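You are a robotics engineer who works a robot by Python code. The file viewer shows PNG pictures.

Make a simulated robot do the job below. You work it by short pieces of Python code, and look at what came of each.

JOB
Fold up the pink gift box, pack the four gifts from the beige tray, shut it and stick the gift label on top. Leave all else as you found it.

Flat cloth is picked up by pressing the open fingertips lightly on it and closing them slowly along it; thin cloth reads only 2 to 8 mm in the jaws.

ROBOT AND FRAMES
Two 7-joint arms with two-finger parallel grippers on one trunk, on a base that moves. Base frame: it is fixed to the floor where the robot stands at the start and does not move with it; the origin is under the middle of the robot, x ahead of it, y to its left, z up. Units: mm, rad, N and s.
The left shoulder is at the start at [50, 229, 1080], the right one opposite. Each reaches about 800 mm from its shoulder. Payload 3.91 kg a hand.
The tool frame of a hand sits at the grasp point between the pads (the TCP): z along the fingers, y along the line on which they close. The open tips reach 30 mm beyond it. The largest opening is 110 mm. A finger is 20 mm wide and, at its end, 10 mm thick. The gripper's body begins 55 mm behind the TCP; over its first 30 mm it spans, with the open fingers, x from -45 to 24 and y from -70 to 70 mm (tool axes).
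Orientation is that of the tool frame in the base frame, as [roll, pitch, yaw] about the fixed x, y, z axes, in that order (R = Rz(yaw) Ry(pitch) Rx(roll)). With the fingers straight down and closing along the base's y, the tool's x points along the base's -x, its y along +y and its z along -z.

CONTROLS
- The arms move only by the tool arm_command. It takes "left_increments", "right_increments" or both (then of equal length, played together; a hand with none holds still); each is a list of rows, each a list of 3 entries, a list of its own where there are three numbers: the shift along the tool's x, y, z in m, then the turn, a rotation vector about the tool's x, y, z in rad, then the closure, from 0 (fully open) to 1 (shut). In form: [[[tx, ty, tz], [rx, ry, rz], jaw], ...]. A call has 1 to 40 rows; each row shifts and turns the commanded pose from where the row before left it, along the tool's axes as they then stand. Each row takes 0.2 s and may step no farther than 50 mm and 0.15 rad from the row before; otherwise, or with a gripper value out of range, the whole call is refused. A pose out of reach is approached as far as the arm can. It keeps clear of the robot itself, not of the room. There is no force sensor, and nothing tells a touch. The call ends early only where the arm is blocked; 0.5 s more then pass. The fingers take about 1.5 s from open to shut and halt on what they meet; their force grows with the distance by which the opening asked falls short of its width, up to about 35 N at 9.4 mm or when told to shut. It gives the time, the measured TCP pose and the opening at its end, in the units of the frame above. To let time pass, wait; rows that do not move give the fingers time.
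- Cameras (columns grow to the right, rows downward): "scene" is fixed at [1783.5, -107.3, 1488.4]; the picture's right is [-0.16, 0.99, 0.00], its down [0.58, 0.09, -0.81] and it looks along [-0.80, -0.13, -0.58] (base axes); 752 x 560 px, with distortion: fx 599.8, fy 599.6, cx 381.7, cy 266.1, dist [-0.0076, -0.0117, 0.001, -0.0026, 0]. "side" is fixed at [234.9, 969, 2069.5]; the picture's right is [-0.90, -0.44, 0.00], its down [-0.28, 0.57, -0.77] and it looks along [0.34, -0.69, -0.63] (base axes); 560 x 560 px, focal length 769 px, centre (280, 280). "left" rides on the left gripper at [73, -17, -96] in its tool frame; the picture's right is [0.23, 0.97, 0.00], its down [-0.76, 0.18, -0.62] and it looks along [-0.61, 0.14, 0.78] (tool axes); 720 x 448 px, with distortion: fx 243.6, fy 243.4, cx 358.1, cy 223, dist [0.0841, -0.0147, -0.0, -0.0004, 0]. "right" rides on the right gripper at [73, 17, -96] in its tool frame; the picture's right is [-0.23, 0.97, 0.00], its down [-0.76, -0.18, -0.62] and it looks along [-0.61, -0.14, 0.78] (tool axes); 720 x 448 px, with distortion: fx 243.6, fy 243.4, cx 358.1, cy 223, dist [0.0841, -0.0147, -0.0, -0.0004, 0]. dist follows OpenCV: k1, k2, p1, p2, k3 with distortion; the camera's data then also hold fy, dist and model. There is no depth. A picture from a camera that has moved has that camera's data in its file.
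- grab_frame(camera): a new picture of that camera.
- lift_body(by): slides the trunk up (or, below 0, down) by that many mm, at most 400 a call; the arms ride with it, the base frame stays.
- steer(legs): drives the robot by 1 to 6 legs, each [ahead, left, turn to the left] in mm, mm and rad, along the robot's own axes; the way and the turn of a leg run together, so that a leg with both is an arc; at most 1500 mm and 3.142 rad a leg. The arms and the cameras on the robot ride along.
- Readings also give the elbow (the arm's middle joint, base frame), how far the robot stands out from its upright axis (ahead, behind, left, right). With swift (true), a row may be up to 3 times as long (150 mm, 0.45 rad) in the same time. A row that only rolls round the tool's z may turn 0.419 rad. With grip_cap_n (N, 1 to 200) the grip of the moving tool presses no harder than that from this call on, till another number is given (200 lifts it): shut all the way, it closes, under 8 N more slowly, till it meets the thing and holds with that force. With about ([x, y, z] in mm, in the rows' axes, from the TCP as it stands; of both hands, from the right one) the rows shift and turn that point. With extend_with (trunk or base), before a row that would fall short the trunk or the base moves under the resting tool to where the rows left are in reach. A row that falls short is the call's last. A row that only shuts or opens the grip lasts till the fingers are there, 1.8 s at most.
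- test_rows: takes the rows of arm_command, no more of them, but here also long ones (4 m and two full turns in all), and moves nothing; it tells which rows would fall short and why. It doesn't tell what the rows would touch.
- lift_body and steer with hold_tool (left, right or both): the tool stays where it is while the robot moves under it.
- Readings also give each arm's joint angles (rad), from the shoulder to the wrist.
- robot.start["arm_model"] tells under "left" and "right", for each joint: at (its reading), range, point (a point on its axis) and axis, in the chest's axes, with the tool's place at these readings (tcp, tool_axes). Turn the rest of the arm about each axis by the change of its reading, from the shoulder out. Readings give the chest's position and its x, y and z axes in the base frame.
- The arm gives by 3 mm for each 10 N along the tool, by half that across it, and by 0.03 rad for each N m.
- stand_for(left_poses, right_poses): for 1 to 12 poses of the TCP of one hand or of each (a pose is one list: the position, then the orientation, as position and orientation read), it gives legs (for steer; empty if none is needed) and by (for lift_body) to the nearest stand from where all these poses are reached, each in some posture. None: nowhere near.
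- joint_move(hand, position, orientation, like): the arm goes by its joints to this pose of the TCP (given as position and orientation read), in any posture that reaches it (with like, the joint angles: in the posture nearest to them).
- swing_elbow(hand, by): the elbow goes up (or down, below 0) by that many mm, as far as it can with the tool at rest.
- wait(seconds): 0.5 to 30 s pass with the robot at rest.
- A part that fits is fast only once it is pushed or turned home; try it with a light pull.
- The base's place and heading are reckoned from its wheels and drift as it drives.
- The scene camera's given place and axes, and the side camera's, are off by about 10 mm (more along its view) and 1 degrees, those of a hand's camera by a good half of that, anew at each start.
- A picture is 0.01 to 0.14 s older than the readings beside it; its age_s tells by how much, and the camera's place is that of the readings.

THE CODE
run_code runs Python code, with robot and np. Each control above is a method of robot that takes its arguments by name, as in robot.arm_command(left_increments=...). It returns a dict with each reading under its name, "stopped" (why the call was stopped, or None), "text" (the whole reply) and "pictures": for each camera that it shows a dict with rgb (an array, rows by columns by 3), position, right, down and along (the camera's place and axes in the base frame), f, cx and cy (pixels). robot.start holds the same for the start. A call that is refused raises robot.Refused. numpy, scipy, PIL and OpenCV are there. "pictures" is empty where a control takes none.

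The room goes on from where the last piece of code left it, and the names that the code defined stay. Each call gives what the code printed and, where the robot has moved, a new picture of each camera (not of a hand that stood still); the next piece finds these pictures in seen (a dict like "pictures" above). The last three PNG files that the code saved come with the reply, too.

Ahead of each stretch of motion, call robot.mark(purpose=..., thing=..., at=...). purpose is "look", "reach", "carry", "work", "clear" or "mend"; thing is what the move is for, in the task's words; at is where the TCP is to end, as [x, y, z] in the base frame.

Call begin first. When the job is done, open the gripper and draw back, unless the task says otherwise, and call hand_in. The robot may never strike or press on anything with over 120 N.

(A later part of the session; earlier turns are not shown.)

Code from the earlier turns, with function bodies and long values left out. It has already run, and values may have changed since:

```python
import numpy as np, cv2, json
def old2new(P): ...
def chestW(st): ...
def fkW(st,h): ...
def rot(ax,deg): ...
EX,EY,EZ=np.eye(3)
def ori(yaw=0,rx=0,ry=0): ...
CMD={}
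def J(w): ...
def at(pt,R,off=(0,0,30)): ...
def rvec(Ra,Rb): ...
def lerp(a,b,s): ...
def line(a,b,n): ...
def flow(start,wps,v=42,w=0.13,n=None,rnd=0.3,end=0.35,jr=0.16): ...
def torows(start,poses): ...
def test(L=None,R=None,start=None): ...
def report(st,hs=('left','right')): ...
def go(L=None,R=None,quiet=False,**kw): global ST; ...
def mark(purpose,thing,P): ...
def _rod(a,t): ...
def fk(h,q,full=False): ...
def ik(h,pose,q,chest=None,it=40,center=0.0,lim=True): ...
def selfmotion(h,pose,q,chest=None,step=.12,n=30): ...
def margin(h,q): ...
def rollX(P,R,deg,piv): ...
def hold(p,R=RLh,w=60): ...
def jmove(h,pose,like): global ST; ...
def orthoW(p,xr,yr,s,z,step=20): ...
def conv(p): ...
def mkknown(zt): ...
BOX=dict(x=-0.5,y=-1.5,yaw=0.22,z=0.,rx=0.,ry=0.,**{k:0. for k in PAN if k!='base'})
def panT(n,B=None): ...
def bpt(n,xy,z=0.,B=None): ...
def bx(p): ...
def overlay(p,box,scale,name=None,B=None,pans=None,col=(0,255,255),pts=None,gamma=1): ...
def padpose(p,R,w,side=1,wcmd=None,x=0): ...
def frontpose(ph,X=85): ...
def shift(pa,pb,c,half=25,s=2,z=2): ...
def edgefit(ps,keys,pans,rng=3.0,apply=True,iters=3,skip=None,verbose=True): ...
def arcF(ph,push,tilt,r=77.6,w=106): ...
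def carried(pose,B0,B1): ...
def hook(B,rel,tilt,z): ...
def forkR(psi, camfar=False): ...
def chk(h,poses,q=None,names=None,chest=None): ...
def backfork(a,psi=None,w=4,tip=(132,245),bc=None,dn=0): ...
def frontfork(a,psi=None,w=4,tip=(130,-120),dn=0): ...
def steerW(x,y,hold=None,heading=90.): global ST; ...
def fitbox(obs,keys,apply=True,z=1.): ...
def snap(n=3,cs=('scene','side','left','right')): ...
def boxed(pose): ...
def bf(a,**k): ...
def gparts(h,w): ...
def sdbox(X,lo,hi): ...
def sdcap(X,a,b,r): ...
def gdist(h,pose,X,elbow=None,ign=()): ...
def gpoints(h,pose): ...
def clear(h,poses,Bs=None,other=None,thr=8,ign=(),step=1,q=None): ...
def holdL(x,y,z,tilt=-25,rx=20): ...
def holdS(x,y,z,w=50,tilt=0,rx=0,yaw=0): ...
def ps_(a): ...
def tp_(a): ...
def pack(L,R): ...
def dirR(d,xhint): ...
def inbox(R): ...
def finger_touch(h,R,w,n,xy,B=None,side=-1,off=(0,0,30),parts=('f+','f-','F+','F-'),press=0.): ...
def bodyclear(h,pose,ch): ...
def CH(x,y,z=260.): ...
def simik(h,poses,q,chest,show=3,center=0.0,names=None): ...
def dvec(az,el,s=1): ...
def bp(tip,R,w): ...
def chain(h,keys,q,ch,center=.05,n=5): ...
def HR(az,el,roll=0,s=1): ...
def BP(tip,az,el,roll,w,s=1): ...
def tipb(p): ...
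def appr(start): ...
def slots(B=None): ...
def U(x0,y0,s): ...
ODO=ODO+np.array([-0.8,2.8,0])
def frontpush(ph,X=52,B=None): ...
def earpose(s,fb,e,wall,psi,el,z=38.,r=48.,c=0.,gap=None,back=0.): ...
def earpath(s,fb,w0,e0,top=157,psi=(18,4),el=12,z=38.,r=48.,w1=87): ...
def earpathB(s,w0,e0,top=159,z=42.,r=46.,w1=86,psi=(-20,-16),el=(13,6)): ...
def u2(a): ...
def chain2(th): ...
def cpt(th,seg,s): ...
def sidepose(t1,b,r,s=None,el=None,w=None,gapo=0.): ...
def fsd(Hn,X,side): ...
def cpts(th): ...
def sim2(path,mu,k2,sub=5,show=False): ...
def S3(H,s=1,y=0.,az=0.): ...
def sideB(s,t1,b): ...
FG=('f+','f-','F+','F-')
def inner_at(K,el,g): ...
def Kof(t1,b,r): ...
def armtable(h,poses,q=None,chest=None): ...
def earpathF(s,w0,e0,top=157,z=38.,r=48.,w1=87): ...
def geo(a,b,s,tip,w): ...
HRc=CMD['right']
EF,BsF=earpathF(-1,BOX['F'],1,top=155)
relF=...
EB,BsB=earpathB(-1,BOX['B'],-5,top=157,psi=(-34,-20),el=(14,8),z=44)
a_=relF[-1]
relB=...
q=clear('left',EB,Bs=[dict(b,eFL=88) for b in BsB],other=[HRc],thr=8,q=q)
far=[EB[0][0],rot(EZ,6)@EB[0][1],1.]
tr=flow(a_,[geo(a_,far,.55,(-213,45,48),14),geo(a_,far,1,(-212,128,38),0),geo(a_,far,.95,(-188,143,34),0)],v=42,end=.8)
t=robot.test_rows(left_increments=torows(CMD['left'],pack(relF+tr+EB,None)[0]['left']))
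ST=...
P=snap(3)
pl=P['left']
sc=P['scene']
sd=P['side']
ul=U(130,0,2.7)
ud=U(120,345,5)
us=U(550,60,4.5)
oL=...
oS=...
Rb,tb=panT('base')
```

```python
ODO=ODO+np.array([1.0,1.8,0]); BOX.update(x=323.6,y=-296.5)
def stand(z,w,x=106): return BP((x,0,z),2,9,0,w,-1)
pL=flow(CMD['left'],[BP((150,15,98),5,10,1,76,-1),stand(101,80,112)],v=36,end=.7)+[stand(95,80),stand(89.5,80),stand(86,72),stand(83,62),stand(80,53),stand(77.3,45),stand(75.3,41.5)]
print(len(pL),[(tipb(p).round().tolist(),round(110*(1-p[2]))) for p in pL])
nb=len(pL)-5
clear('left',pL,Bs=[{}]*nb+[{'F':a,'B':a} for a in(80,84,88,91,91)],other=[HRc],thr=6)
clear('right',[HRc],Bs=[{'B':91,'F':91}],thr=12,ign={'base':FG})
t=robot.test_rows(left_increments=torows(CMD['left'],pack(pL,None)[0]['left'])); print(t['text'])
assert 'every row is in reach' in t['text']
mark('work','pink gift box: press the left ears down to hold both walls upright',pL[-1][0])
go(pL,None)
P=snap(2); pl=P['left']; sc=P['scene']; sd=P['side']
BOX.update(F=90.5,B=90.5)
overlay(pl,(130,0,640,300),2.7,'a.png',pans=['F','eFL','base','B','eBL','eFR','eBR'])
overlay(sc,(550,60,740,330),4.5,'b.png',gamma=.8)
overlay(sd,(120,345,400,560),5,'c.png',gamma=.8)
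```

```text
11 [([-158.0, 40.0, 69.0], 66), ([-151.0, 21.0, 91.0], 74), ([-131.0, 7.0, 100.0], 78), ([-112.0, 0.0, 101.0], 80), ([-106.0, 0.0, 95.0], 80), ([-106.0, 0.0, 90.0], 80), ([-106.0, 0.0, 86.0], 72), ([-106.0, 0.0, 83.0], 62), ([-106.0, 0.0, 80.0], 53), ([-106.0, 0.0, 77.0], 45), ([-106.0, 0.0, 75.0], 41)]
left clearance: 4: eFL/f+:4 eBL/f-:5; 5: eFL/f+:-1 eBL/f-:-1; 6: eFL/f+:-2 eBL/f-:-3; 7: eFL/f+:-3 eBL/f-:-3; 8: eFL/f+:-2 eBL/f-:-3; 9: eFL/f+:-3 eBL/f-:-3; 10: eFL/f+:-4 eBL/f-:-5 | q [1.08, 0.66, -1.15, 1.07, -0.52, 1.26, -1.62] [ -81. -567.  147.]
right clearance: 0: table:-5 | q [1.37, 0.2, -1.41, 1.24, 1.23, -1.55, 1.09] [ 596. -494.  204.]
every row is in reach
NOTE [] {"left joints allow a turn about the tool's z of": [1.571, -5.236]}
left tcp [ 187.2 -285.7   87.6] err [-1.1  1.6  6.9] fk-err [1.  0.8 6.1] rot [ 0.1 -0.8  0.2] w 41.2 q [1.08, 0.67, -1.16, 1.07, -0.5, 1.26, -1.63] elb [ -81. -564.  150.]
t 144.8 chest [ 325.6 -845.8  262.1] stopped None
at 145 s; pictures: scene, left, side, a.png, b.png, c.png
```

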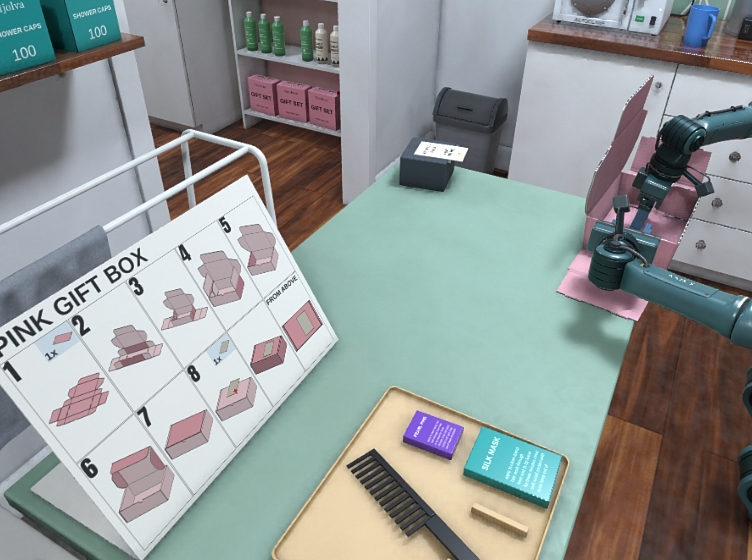

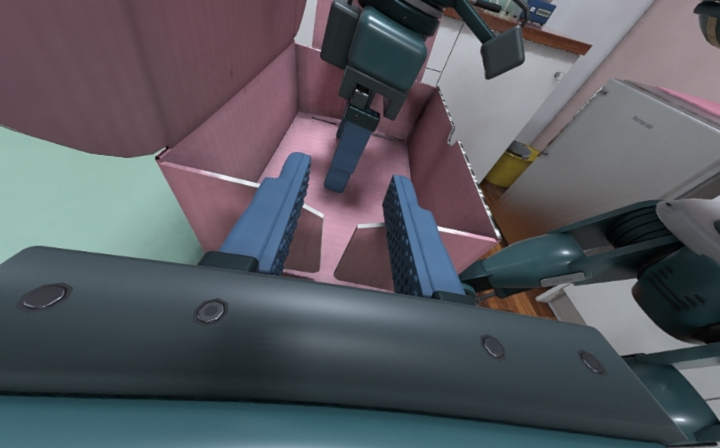

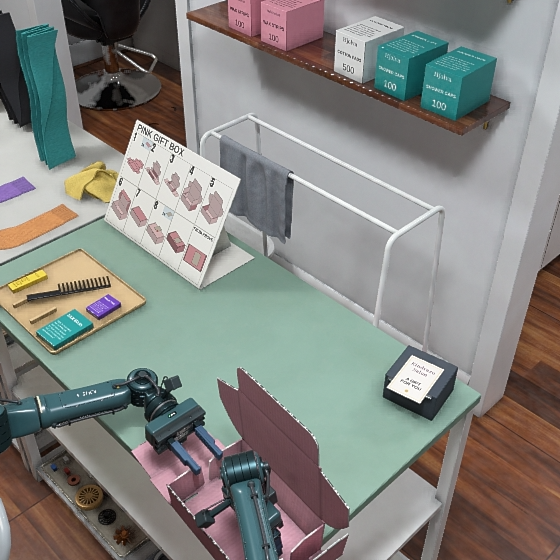

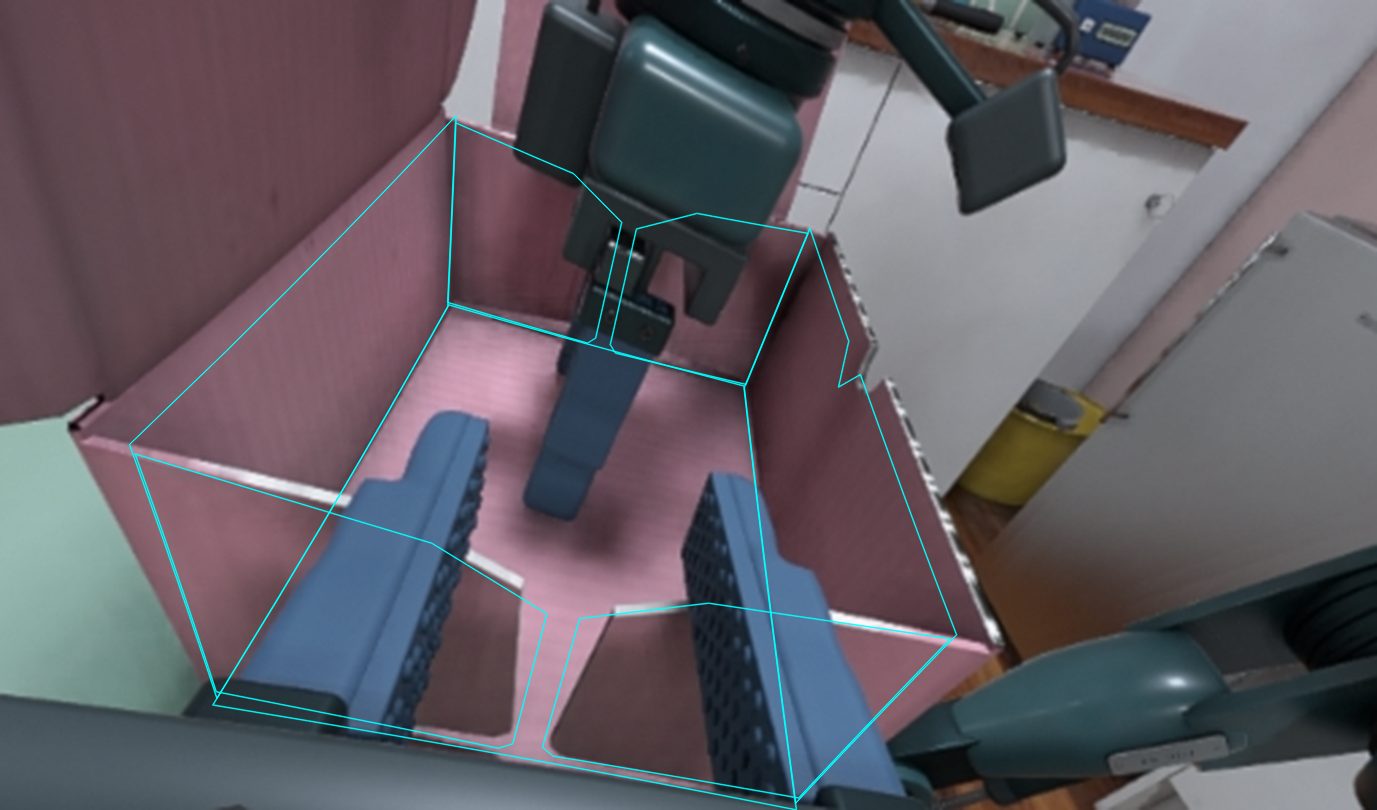

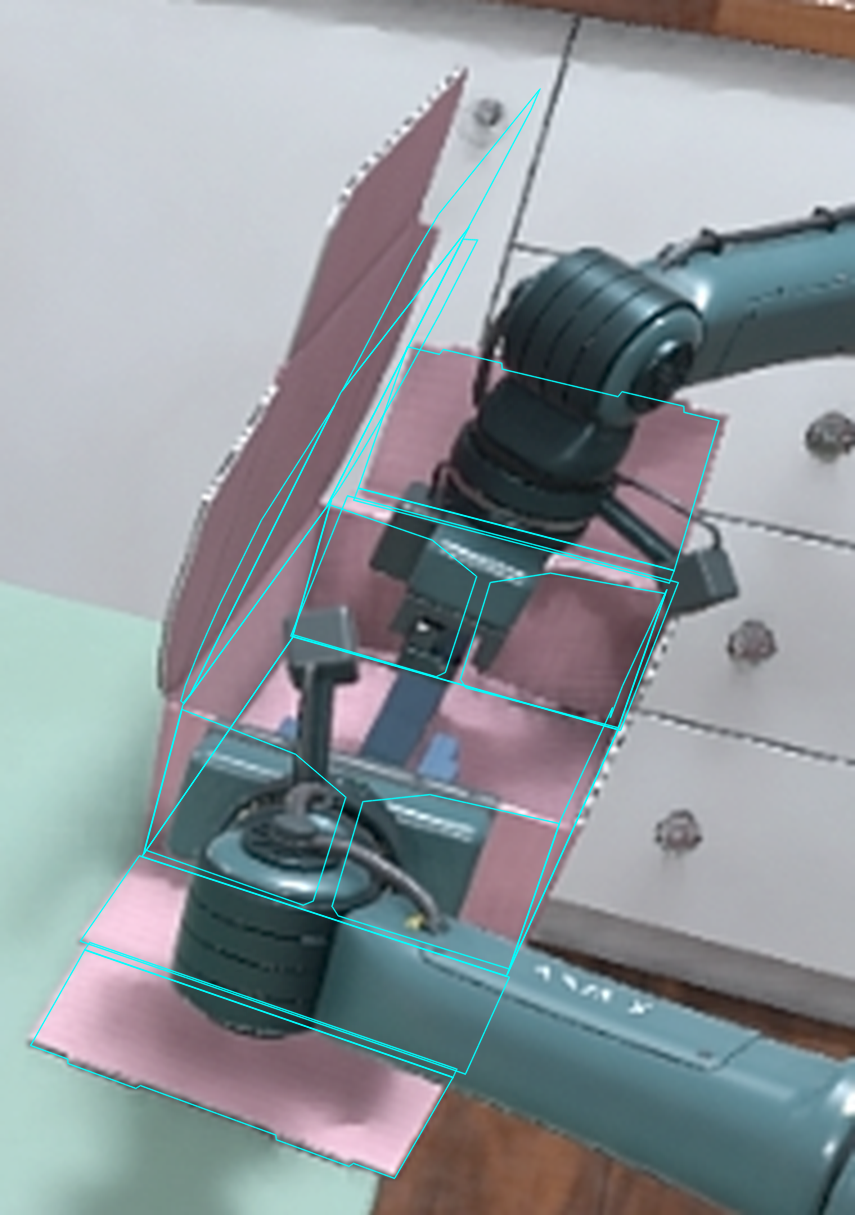

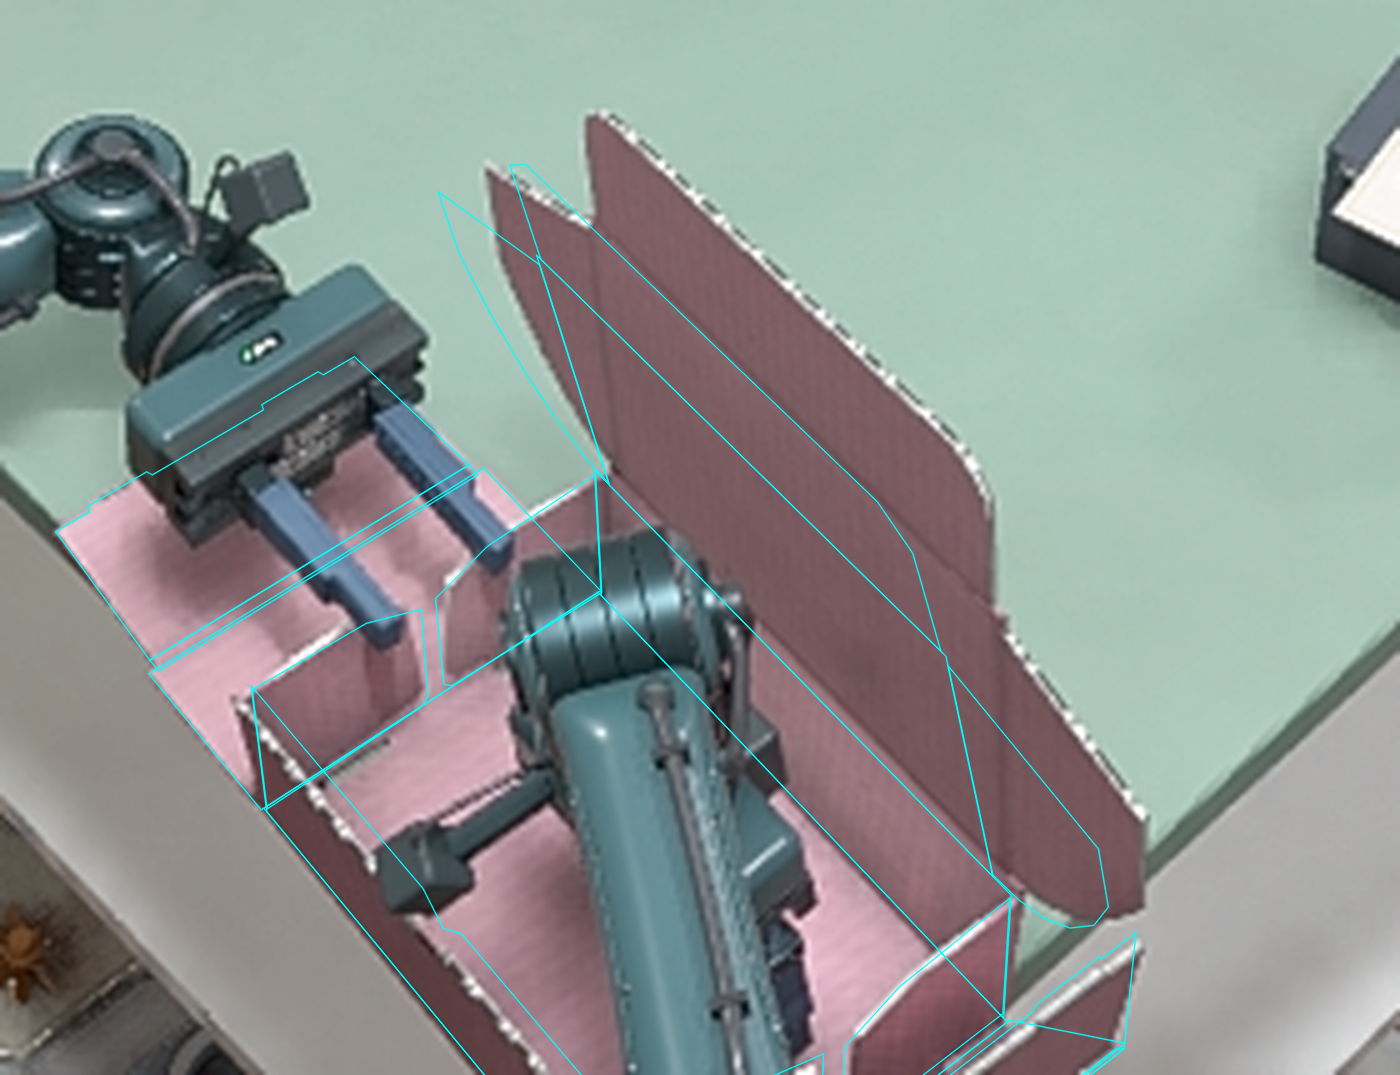

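```python
pL=[stand(75,35),stand(74,29),stand(72.8,24.5),stand(72.3,24.5)]
go(pL,None)
P=snap(2); pl=P['left']; sc=P['scene']; sd=P['side']
BOX.update(F=90.,B=90.)
overlay(pl,(130,0,640,300),2.7,'a.png',pans=['F','eFL','base','B','eBL','eFR','eBR'])
overlay(sd,(120,345,400,560),5,'c.png',gamma=.8)
```

```text
NOTE [] {"left joints allow a turn about the tool's z of": [1.571, -5.236]}
left tcp [ 188.3 -286.8   81.1] err [0.  0.6 3.4] fk-err [0.  1.4 4.1] rot [-0.1 -0.2  0.3] w 24.5 q [1.08, 0.66, -1.16, 1.06, -0.5, 1.26, -1.63] elb [ -80. -565.  148.]
t 146.0 chest [ 325.4 -845.7  262. ] stopped None
at 146 s; pictures: scene, left, side, a.png, c.png
```

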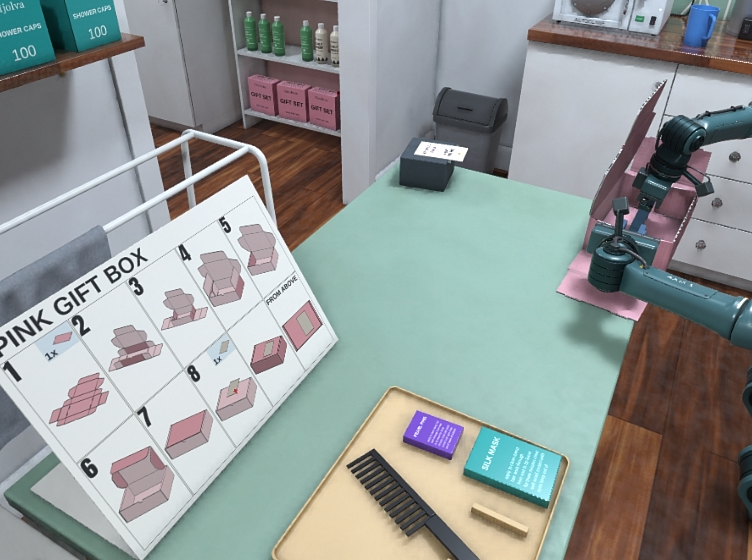

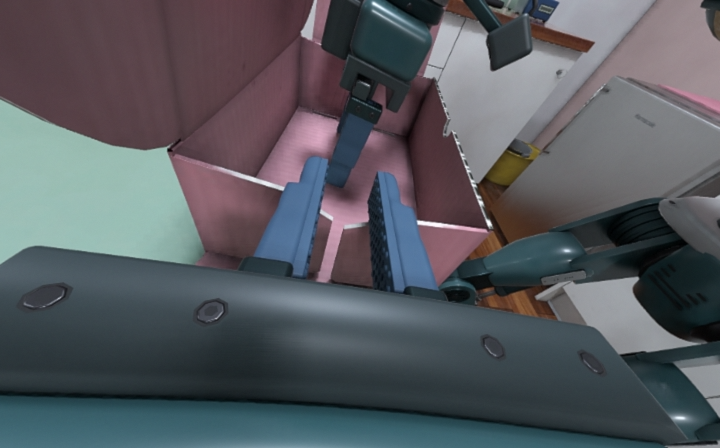

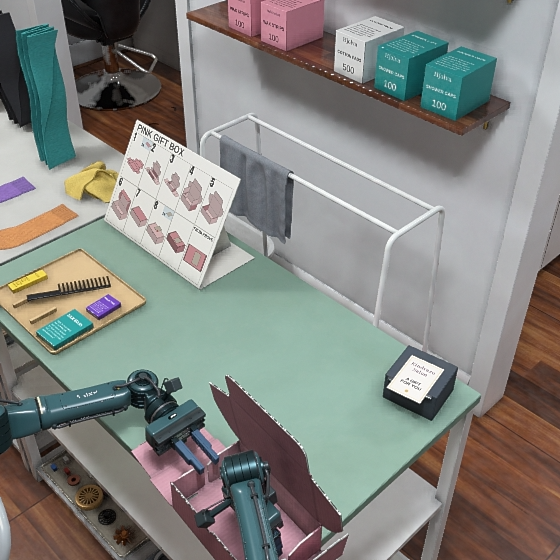

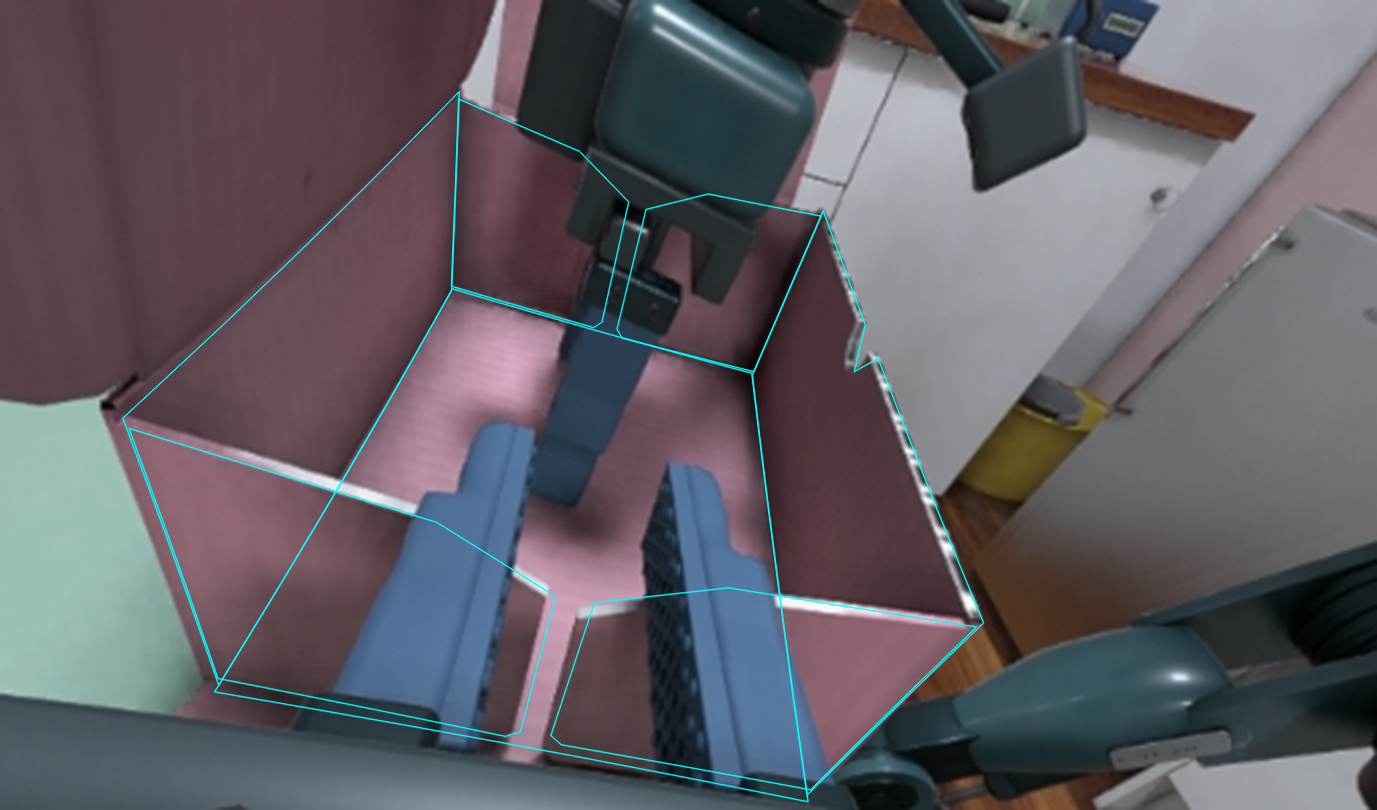

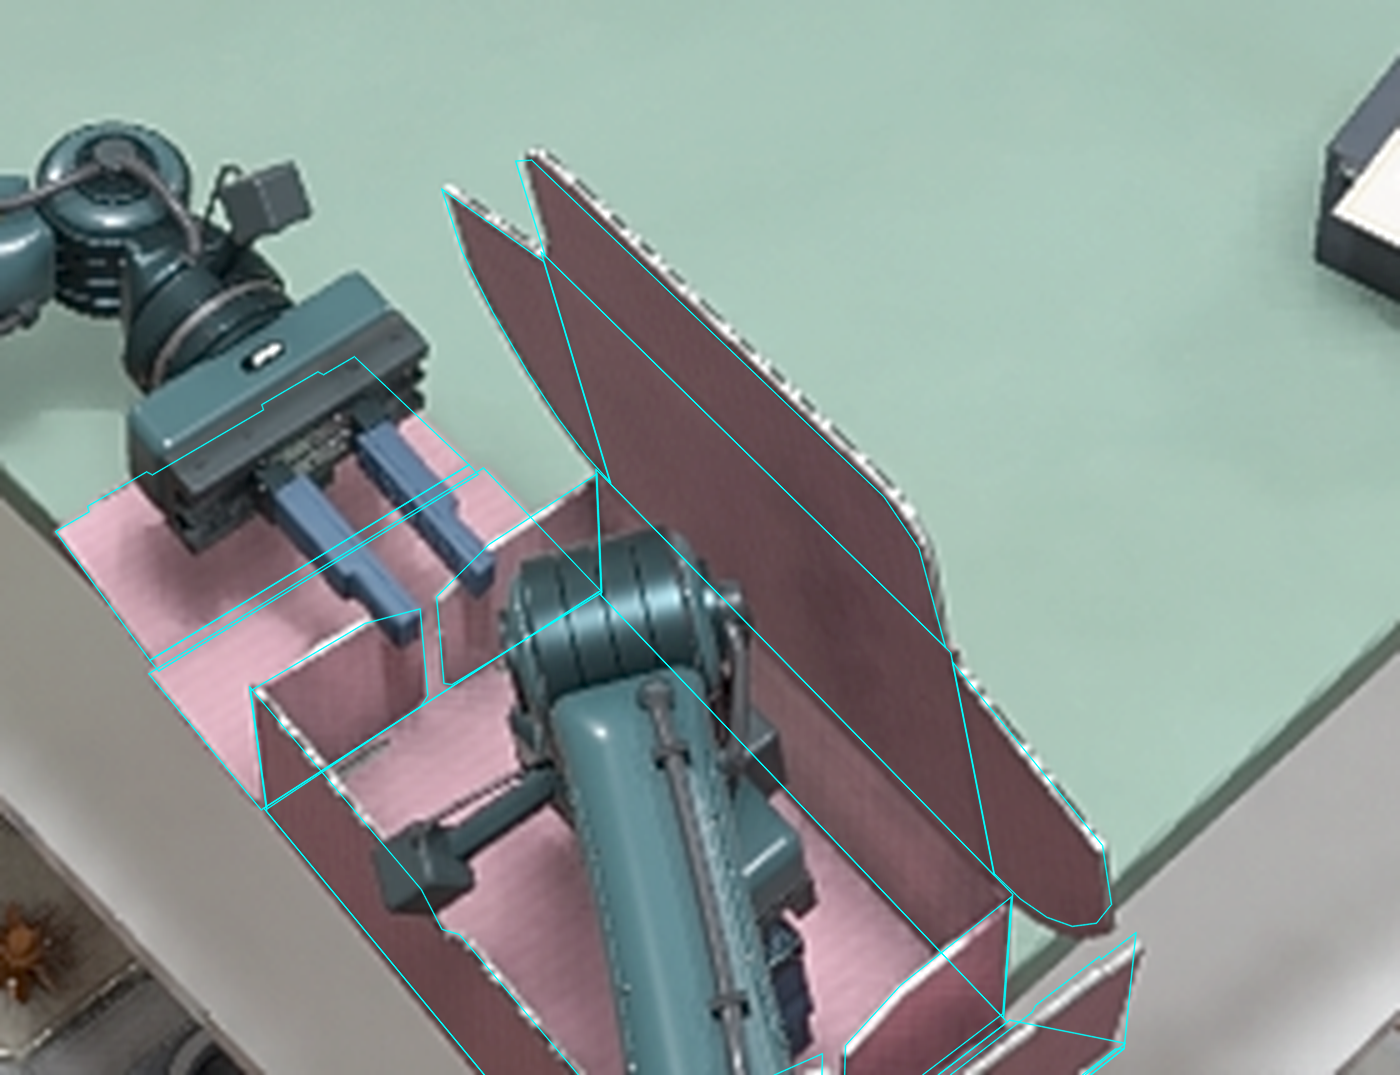

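```python
BOX.update(F=90.,B=90.,lid=9.5,eFR=91.,eBR=90.)
HLc=CMD['left']
def S3(H,s=1,y=0.,tilt=0.):
    R=rot(EX,tilt)@HR(0,H[2],-90,s); return bp((s*H[0],y,H[1]),R,max(H[3]-2.4,0))
def sp1(t1,b,r,el,g,back=0.):
    ph=t1+b; K=Kof(t1,b,r)+back*u2(ph-90); l=u2(90+el); pi=K-(9*l if ph<90+el else 0); return np.r_[pi-l*g/2,el,g]
def outer_gap(H,t1):
    O=H[:2]-u2(90+H[2])*H[3]/2; return round((O-[122,0])@u2(t1-90)-1.1,1),round((O-[122,0])@u2(t1))
SB2=[(45,42),(56,49),(67,59),(77,71),(85,85),(88.5,98),(90,110),(90,124),(90,139),(90,154),(90,167),(90,177)]
SQ=[sp1(45,42,52,42,62),sp1(56,49,52,44,63),sp1(67,59,52,46,65),sp1(77,71,52,49,68),sp1(85,85,52,53,71),sp1(88.5,98,52,58,69),sp1(90,110,53,65,63),sp1(90,124,55,73,55),np.array([100.6,35,81,45.5]),np.array([106.2,27,87,34.]),np.array([112.2,22,89.5,22.]),np.array([117.4,20,90,11.5])]
print([(H.round().tolist(),outer_gap(H,t[0])) for H,t in zip(SQ,SB2)])
tl=np.interp(range(len(SQ)),[0,8],[3,7]); SR=[S3(H,1,0,t) for H,t in zip(SQ,tl)]; BsR=[sideB(1,*t) for t in SB2]
pre=S3(sp1(45,42,52,42,62,back=12),1,0,3)
pR=flow(CMD['right'],[holdS(34,4,60,w=84,rx=9),holdS(75,-8,165,w=70,rx=8,tilt=12),S3([200,172,58,60],1,-4,5),S3([232,118,44,62],1,0,3),pre],v=44,w=.14,end=.6); print(len(pR))
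q=clear('right',pR,other=[HLc],thr=8)
clear('right',SR,Bs=BsR,other=[HLc],thr=8,q=q,ign={k:FG for k in('oR','iR','sR','eFR','eBR')})
t=robot.test_rows(right_increments=torows(CMD['right'],pack(None,pR+SR)[0]['right'])); print(t['text'],pack(None,pR+SR)[1])
```

```text
[([210.0, 83.0, 42.0, 62.0], (np.float64(33.5), 120)), ([182.0, 92.0, 44.0, 63.0], (np.float64(28.1), 104)), ([152.0, 92.0, 46.0, 65.0], (np.float64(20.8), 85)), ([119.0, 88.0, 49.0, 68.0], (np.float64(6.4), 69)), ([102.0, 72.0, 53.0, 71.0], (np.float64(3.0), 51)), ([97.0, 59.0, 58.0, 69.0], (np.float64(1.8), 41)), ([95.0, 51.0, 65.0, 63.0], (np.float64(0.5), 38)), ([96.0, 43.0, 73.0, 55.0], (np.float64(-0.5), 35)), ([101.0, 35.0, 81.0, 46.0], (np.float64(-0.0), 31)), ([106.0, 27.0, 87.0, 34.0], (np.float64(0.1), 26)), ([112.0, 22.0, 90.0, 22.0], (np.float64(0.1), 22)), ([117.0, 20.0, 90.0, 12.0], (np.float64(0.1), 20))]
11
right clearance: ok | q [1.03, 0.91, -0.84, 1.42, 1.95, -1.39, 0.42] [ 791. -616.  171.]
right clearance: ok | q [1.37, 0.46, -1.35, 1.47, 1.28, -1.62, 1.05] [ 676. -515.  210.]
every row is in reach 23
at 146 s; pictures: scene, side
```

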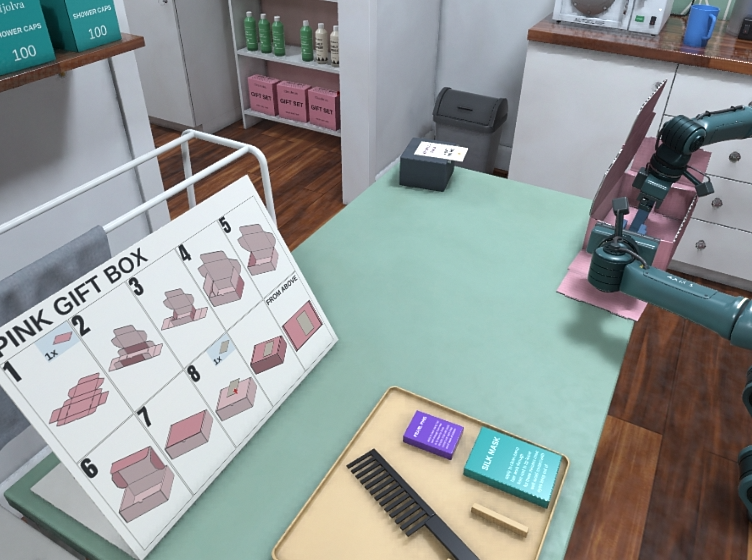

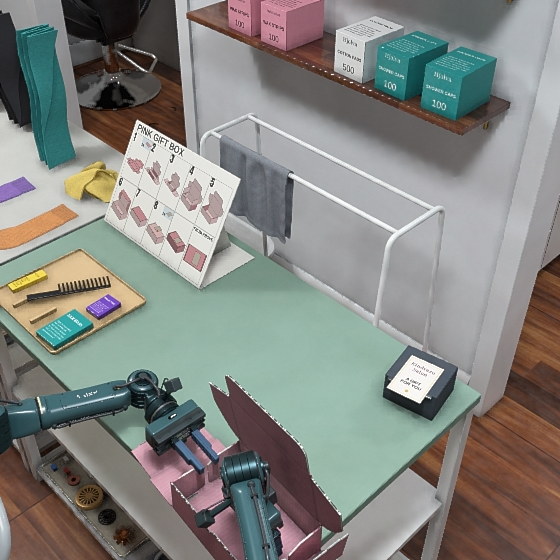

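```python
mark('work','pink gift box: fold the right side wall up and over the ears',SR[6][0])
go(None,pR+SR[:7]); report(ST,['left'])
P=snap(2); pl=P['left']; pr=P['right']
Bm=dict(BOX,**BsR[6])
overlay(pr,(180,0,560,320),3.3,'a.png',B=Bm,pans=['oR','sR','iR','F','base'],gamma=.8)
overlay(pl,(250,0,500,200),5,'b.png',B=Bm,pans=['iR','base'],gamma=.6)
```

```text
NOTE [] {"right joints allow a turn about the tool's z of": [2.094, -3.84]}
right tcp [ 431.3 -308.2   78.5] err [ 0.4 -0.8 -0.6] fk-err [ 0.5 -1.5 -0.8] rot [0.3 0.2 0.1] w 60.7 q [1.24, 0.61, -1.13, 1.55, 1.48, -1.4, 0.9] elb [ 718. -539.  183.]
t 150.8 chest [ 323.9 -845.5  260.8] stopped None
left tcp [ 187.5 -286.2   78.4] err [-0.8  1.2  0.7] fk-err [-0.9  1.1 -0.1] rot [-0.2  0.   0.3] w 24.5 q [1.08, 0.66, -1.16, 1.06, -0.51, 1.26, -1.63] elb [ -83. -566.  145.]
t 150.8 chest [ 323.9 -845.5  260.8] stopped None
at 151 s; pictures: scene, right, left, side, a.png, b.png
```

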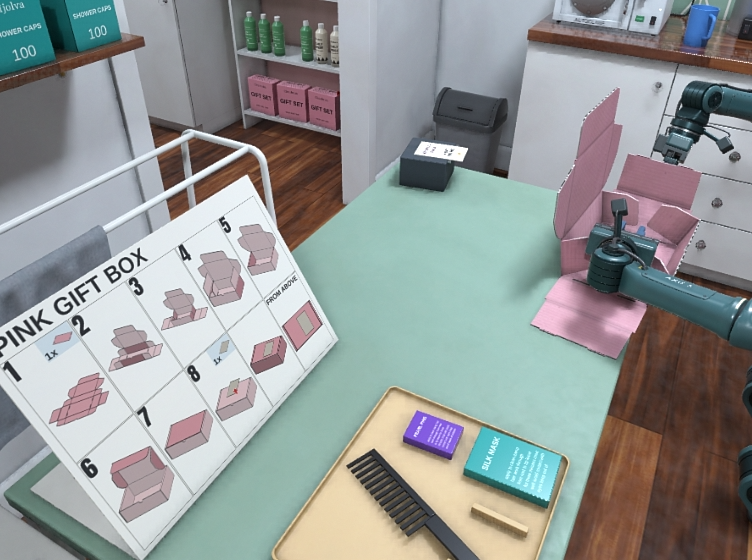

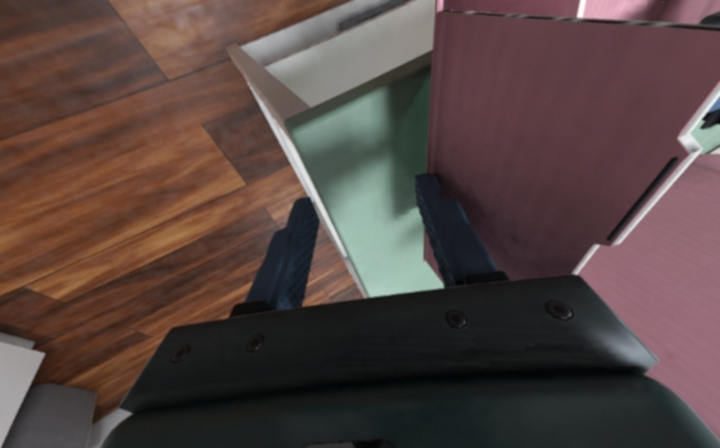

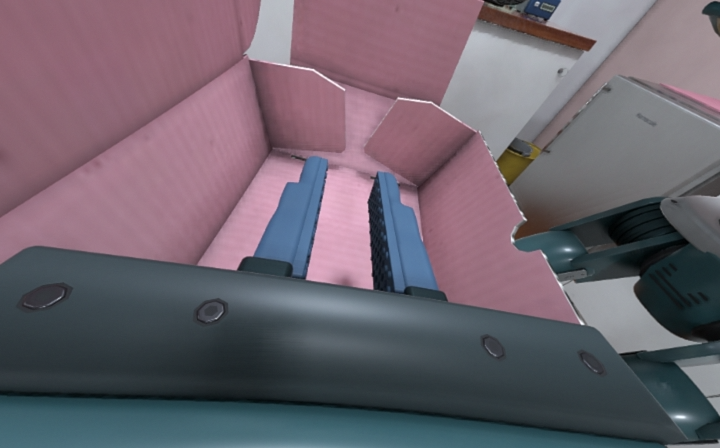

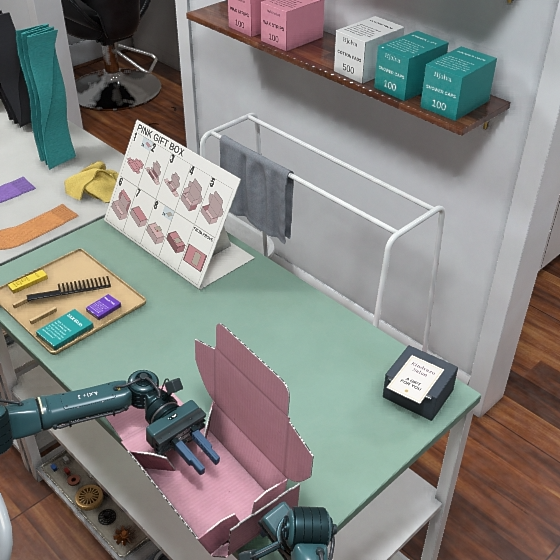

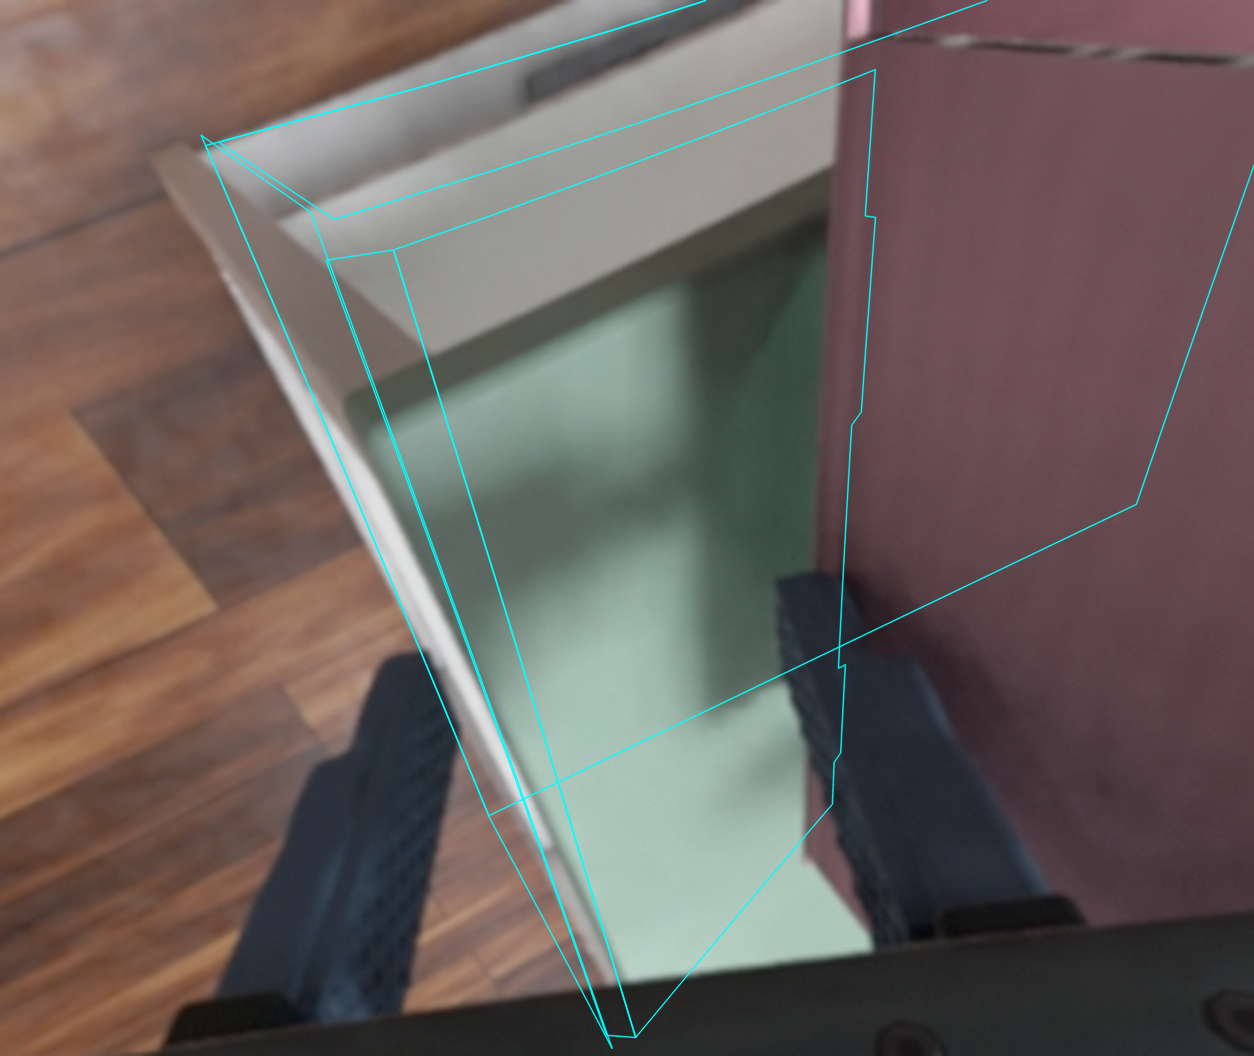

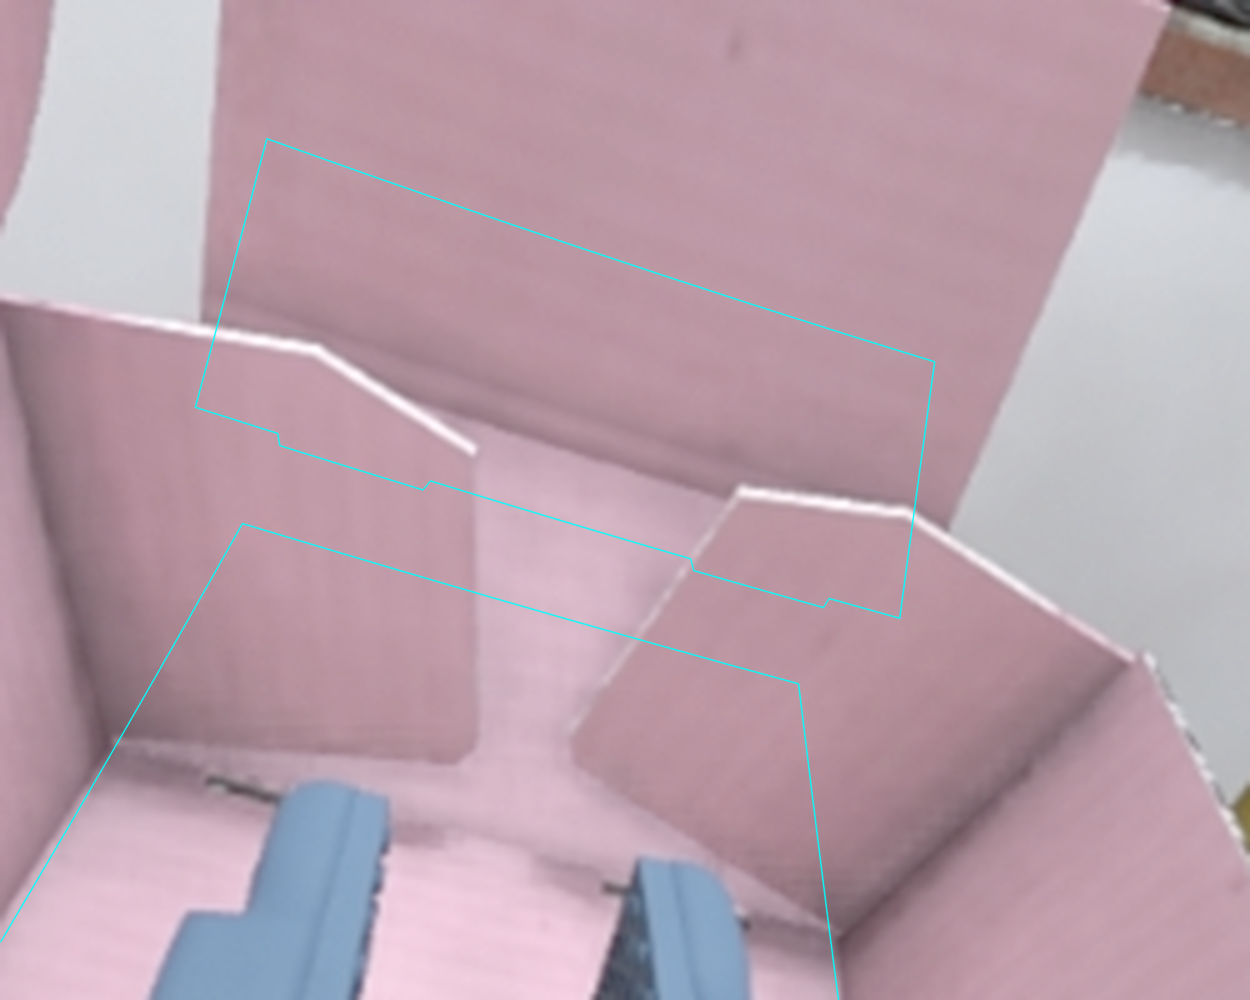

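```python
P=snap(3); sc,sd,pl,pr=P['scene'],P['side'],P['left'],P['right']
BOX.update(x=200.,y=-283.,F=76.,B=76.,oR=50.,sR=10.,iR=36.,eFL=130.,eBL=130.)
overlay(sc,(520,80,720,370),4.4,'a.png',pans=[],gamma=.8)
overlay(sd,(100,315,350,560),5,'b.png',pans=[],gamma=.8)
```

```text
at 151 s; pictures: a.png, b.png
```

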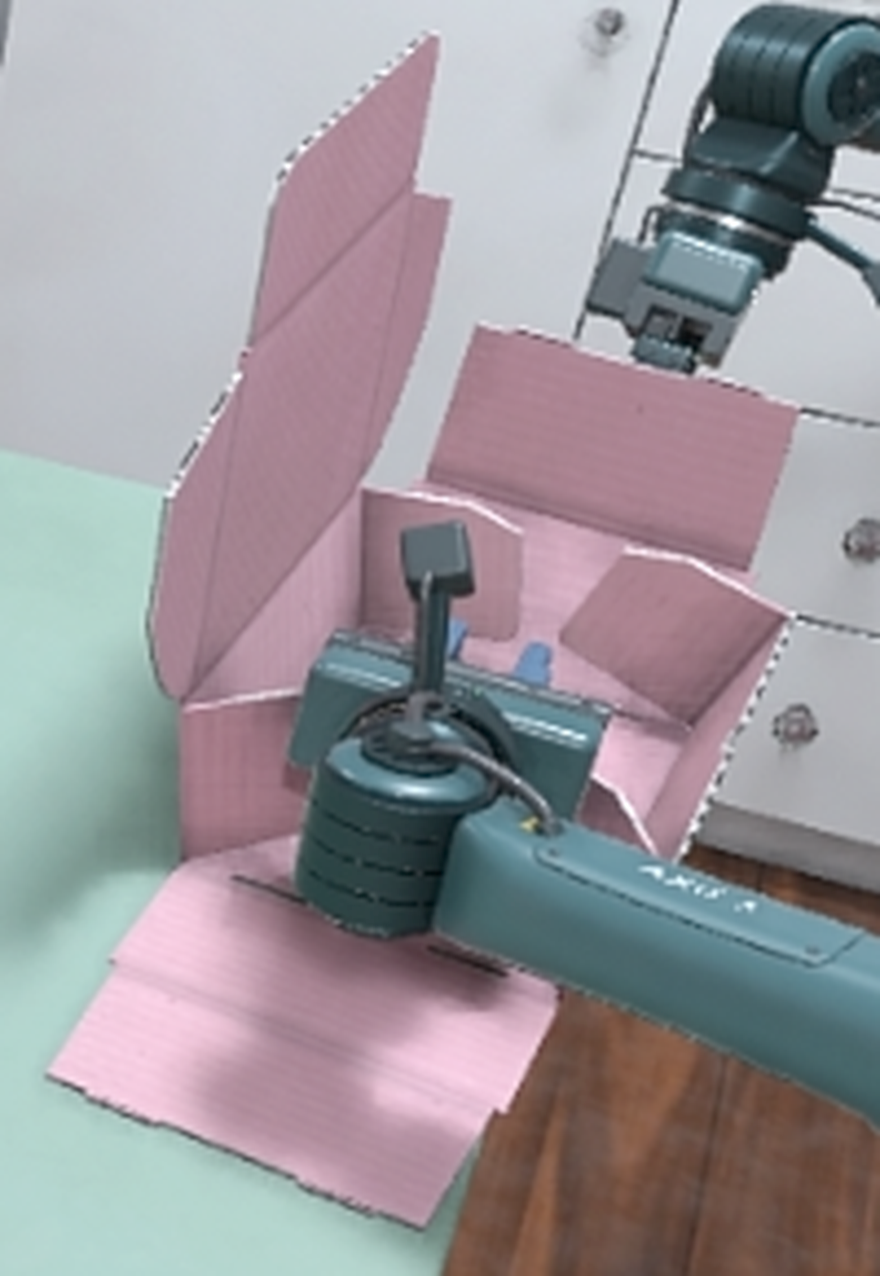

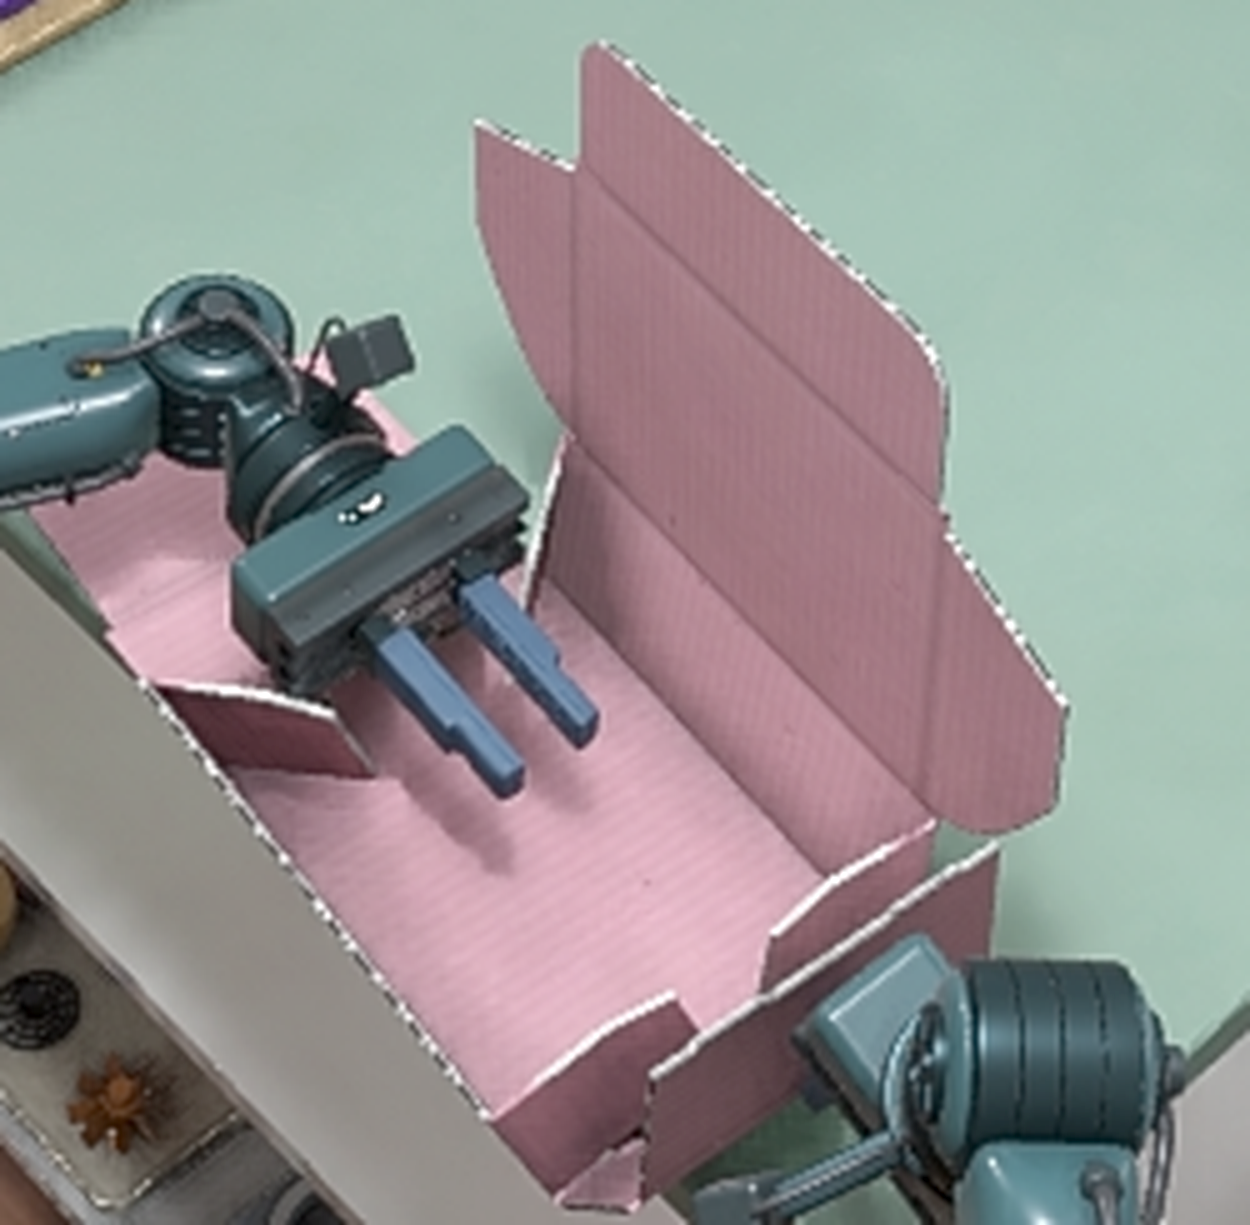

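```python
us=U(520,80,4.4); ud=U(100,315,5)
obs=[(sc,'iL',(-283.9,72.6),us(49,1076)),(sc,'iL',(-283.9,-72.6),us(424,1227)),(sc,'oL',(-201.4,80.2),us(110,963)),(sc,'oL',(-201.4,-80.2),us(508,1111)),(sc,'base',(-116.6,57),us(233,877)),(sc,'base',(-116.6,-57),us(506,974)),(sd,'oL',(-201.4,-80.2),ud(104,632)),(sd,'base',(122,-79),ud(557,1202)),
(sc,'B',(-120,157),us(183,705)),(sc,'B',(120,157),us(362,486)),(sd,'B',(-120,157),ud(568,435)),(sd,'B',(120,157),ud(934,822)),(sc,'F',(120,-156.6),us(790,615)),(sd,'F',(120,-156.6),ud(490,1120)),(sd,'F',(-120,-156.6),ud(146,684)),
(sc,'iR',(283.9,72.6),us(477,326)),(sc,'iR',(283.9,-72.6),us(798,408)),(sd,'iR',(283.9,72.6),ud(997,846)),(sd,'iR',(283.9,-72.6),ud(652,1078)),(sc,'oR',(201.4,-80.2),us(757,578)),
(sc,'dR',(180.5,279.9),us(451,199)),(sc,'dL',(-180.5,279.9),us(168,496)),(sd,'dL',(-180.5,279.9),ud(478,123)),(sd,'dR',(180.5,279.9),ud(1066,708)),
(sd,'eFL',(-194.5,-138.9),ud(333,715)),(sd,'eBL',(-194.5,138.9),ud(528,608)),(sd,'eFR',(194.5,-138.9),ud(673,995)),(sd,'eBR',(194.5,138.9),ud(772,937))]
fitbox(obs,['x','y','yaw','F','B','lid','oR','iR','eFL','eBL','eFR','eBR'],z=0.5)
print(tipb(CMD['left']),tipb(CMD['right']))
clear('left',[CMD['left']],thr=10); clear('right',[CMD['right']],thr=10)
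overlay(sc,(520,80,720,370),4.4,'a.png',gamma=.8)
```

```text
{'x': 211.1, 'y': -287.7, 'yaw': -5.3, 'F': 72.3, 'B': 78.6, 'lid': 7.8, 'oR': 48.7, 'iR': 30.0, 'eFL': 141.4, 'eBL': 135.4, 'eFR': 87.4, 'eBR': 88.2} res [-0.1, -0.3, -0.2, 0.3, 0.1, -0.9, -0.4, 0.1, 0.8, 0.1, -0.0, 0.3, 0.6, 0.8, 0.5, 0.1, 0.4, -0.2, 0.4, -1.0, -0.8, -0.9, 0.4, -0.5, 1.2, -0.8, -0.0, -0.3, -1.6, -1.8, -0.0, 0.0, 0.4, 0.3, -0.1, 0.2, 0.1, -0.1, 0.4, -0.8, -0.1, -0.8, 0.8, -0.3, -0.2, -0.4, 0.3, -0.4, -0.1, -0.0, 0.2, -3.4, 0.3, -0.2, -0.1, 0.1]
[ 6.8 -0.2 72.3] [207.8   3.4  51.3]
left clearance: 0: eFL/rail:0 eBL/rail:-0 | q [1.08, 0.66, -1.16, 1.06, -0.51, 1.26, -1.63] [ -81. -566.  147.]
right clearance: 0: oR/f+:5 sR/f+:-0 iR/f+:-6 | q [1.25, 0.6, -1.13, 1.54, 1.48, -1.4, 0.9] [ 714. -541.  185.]
at 151 s; pictures: a.png
```

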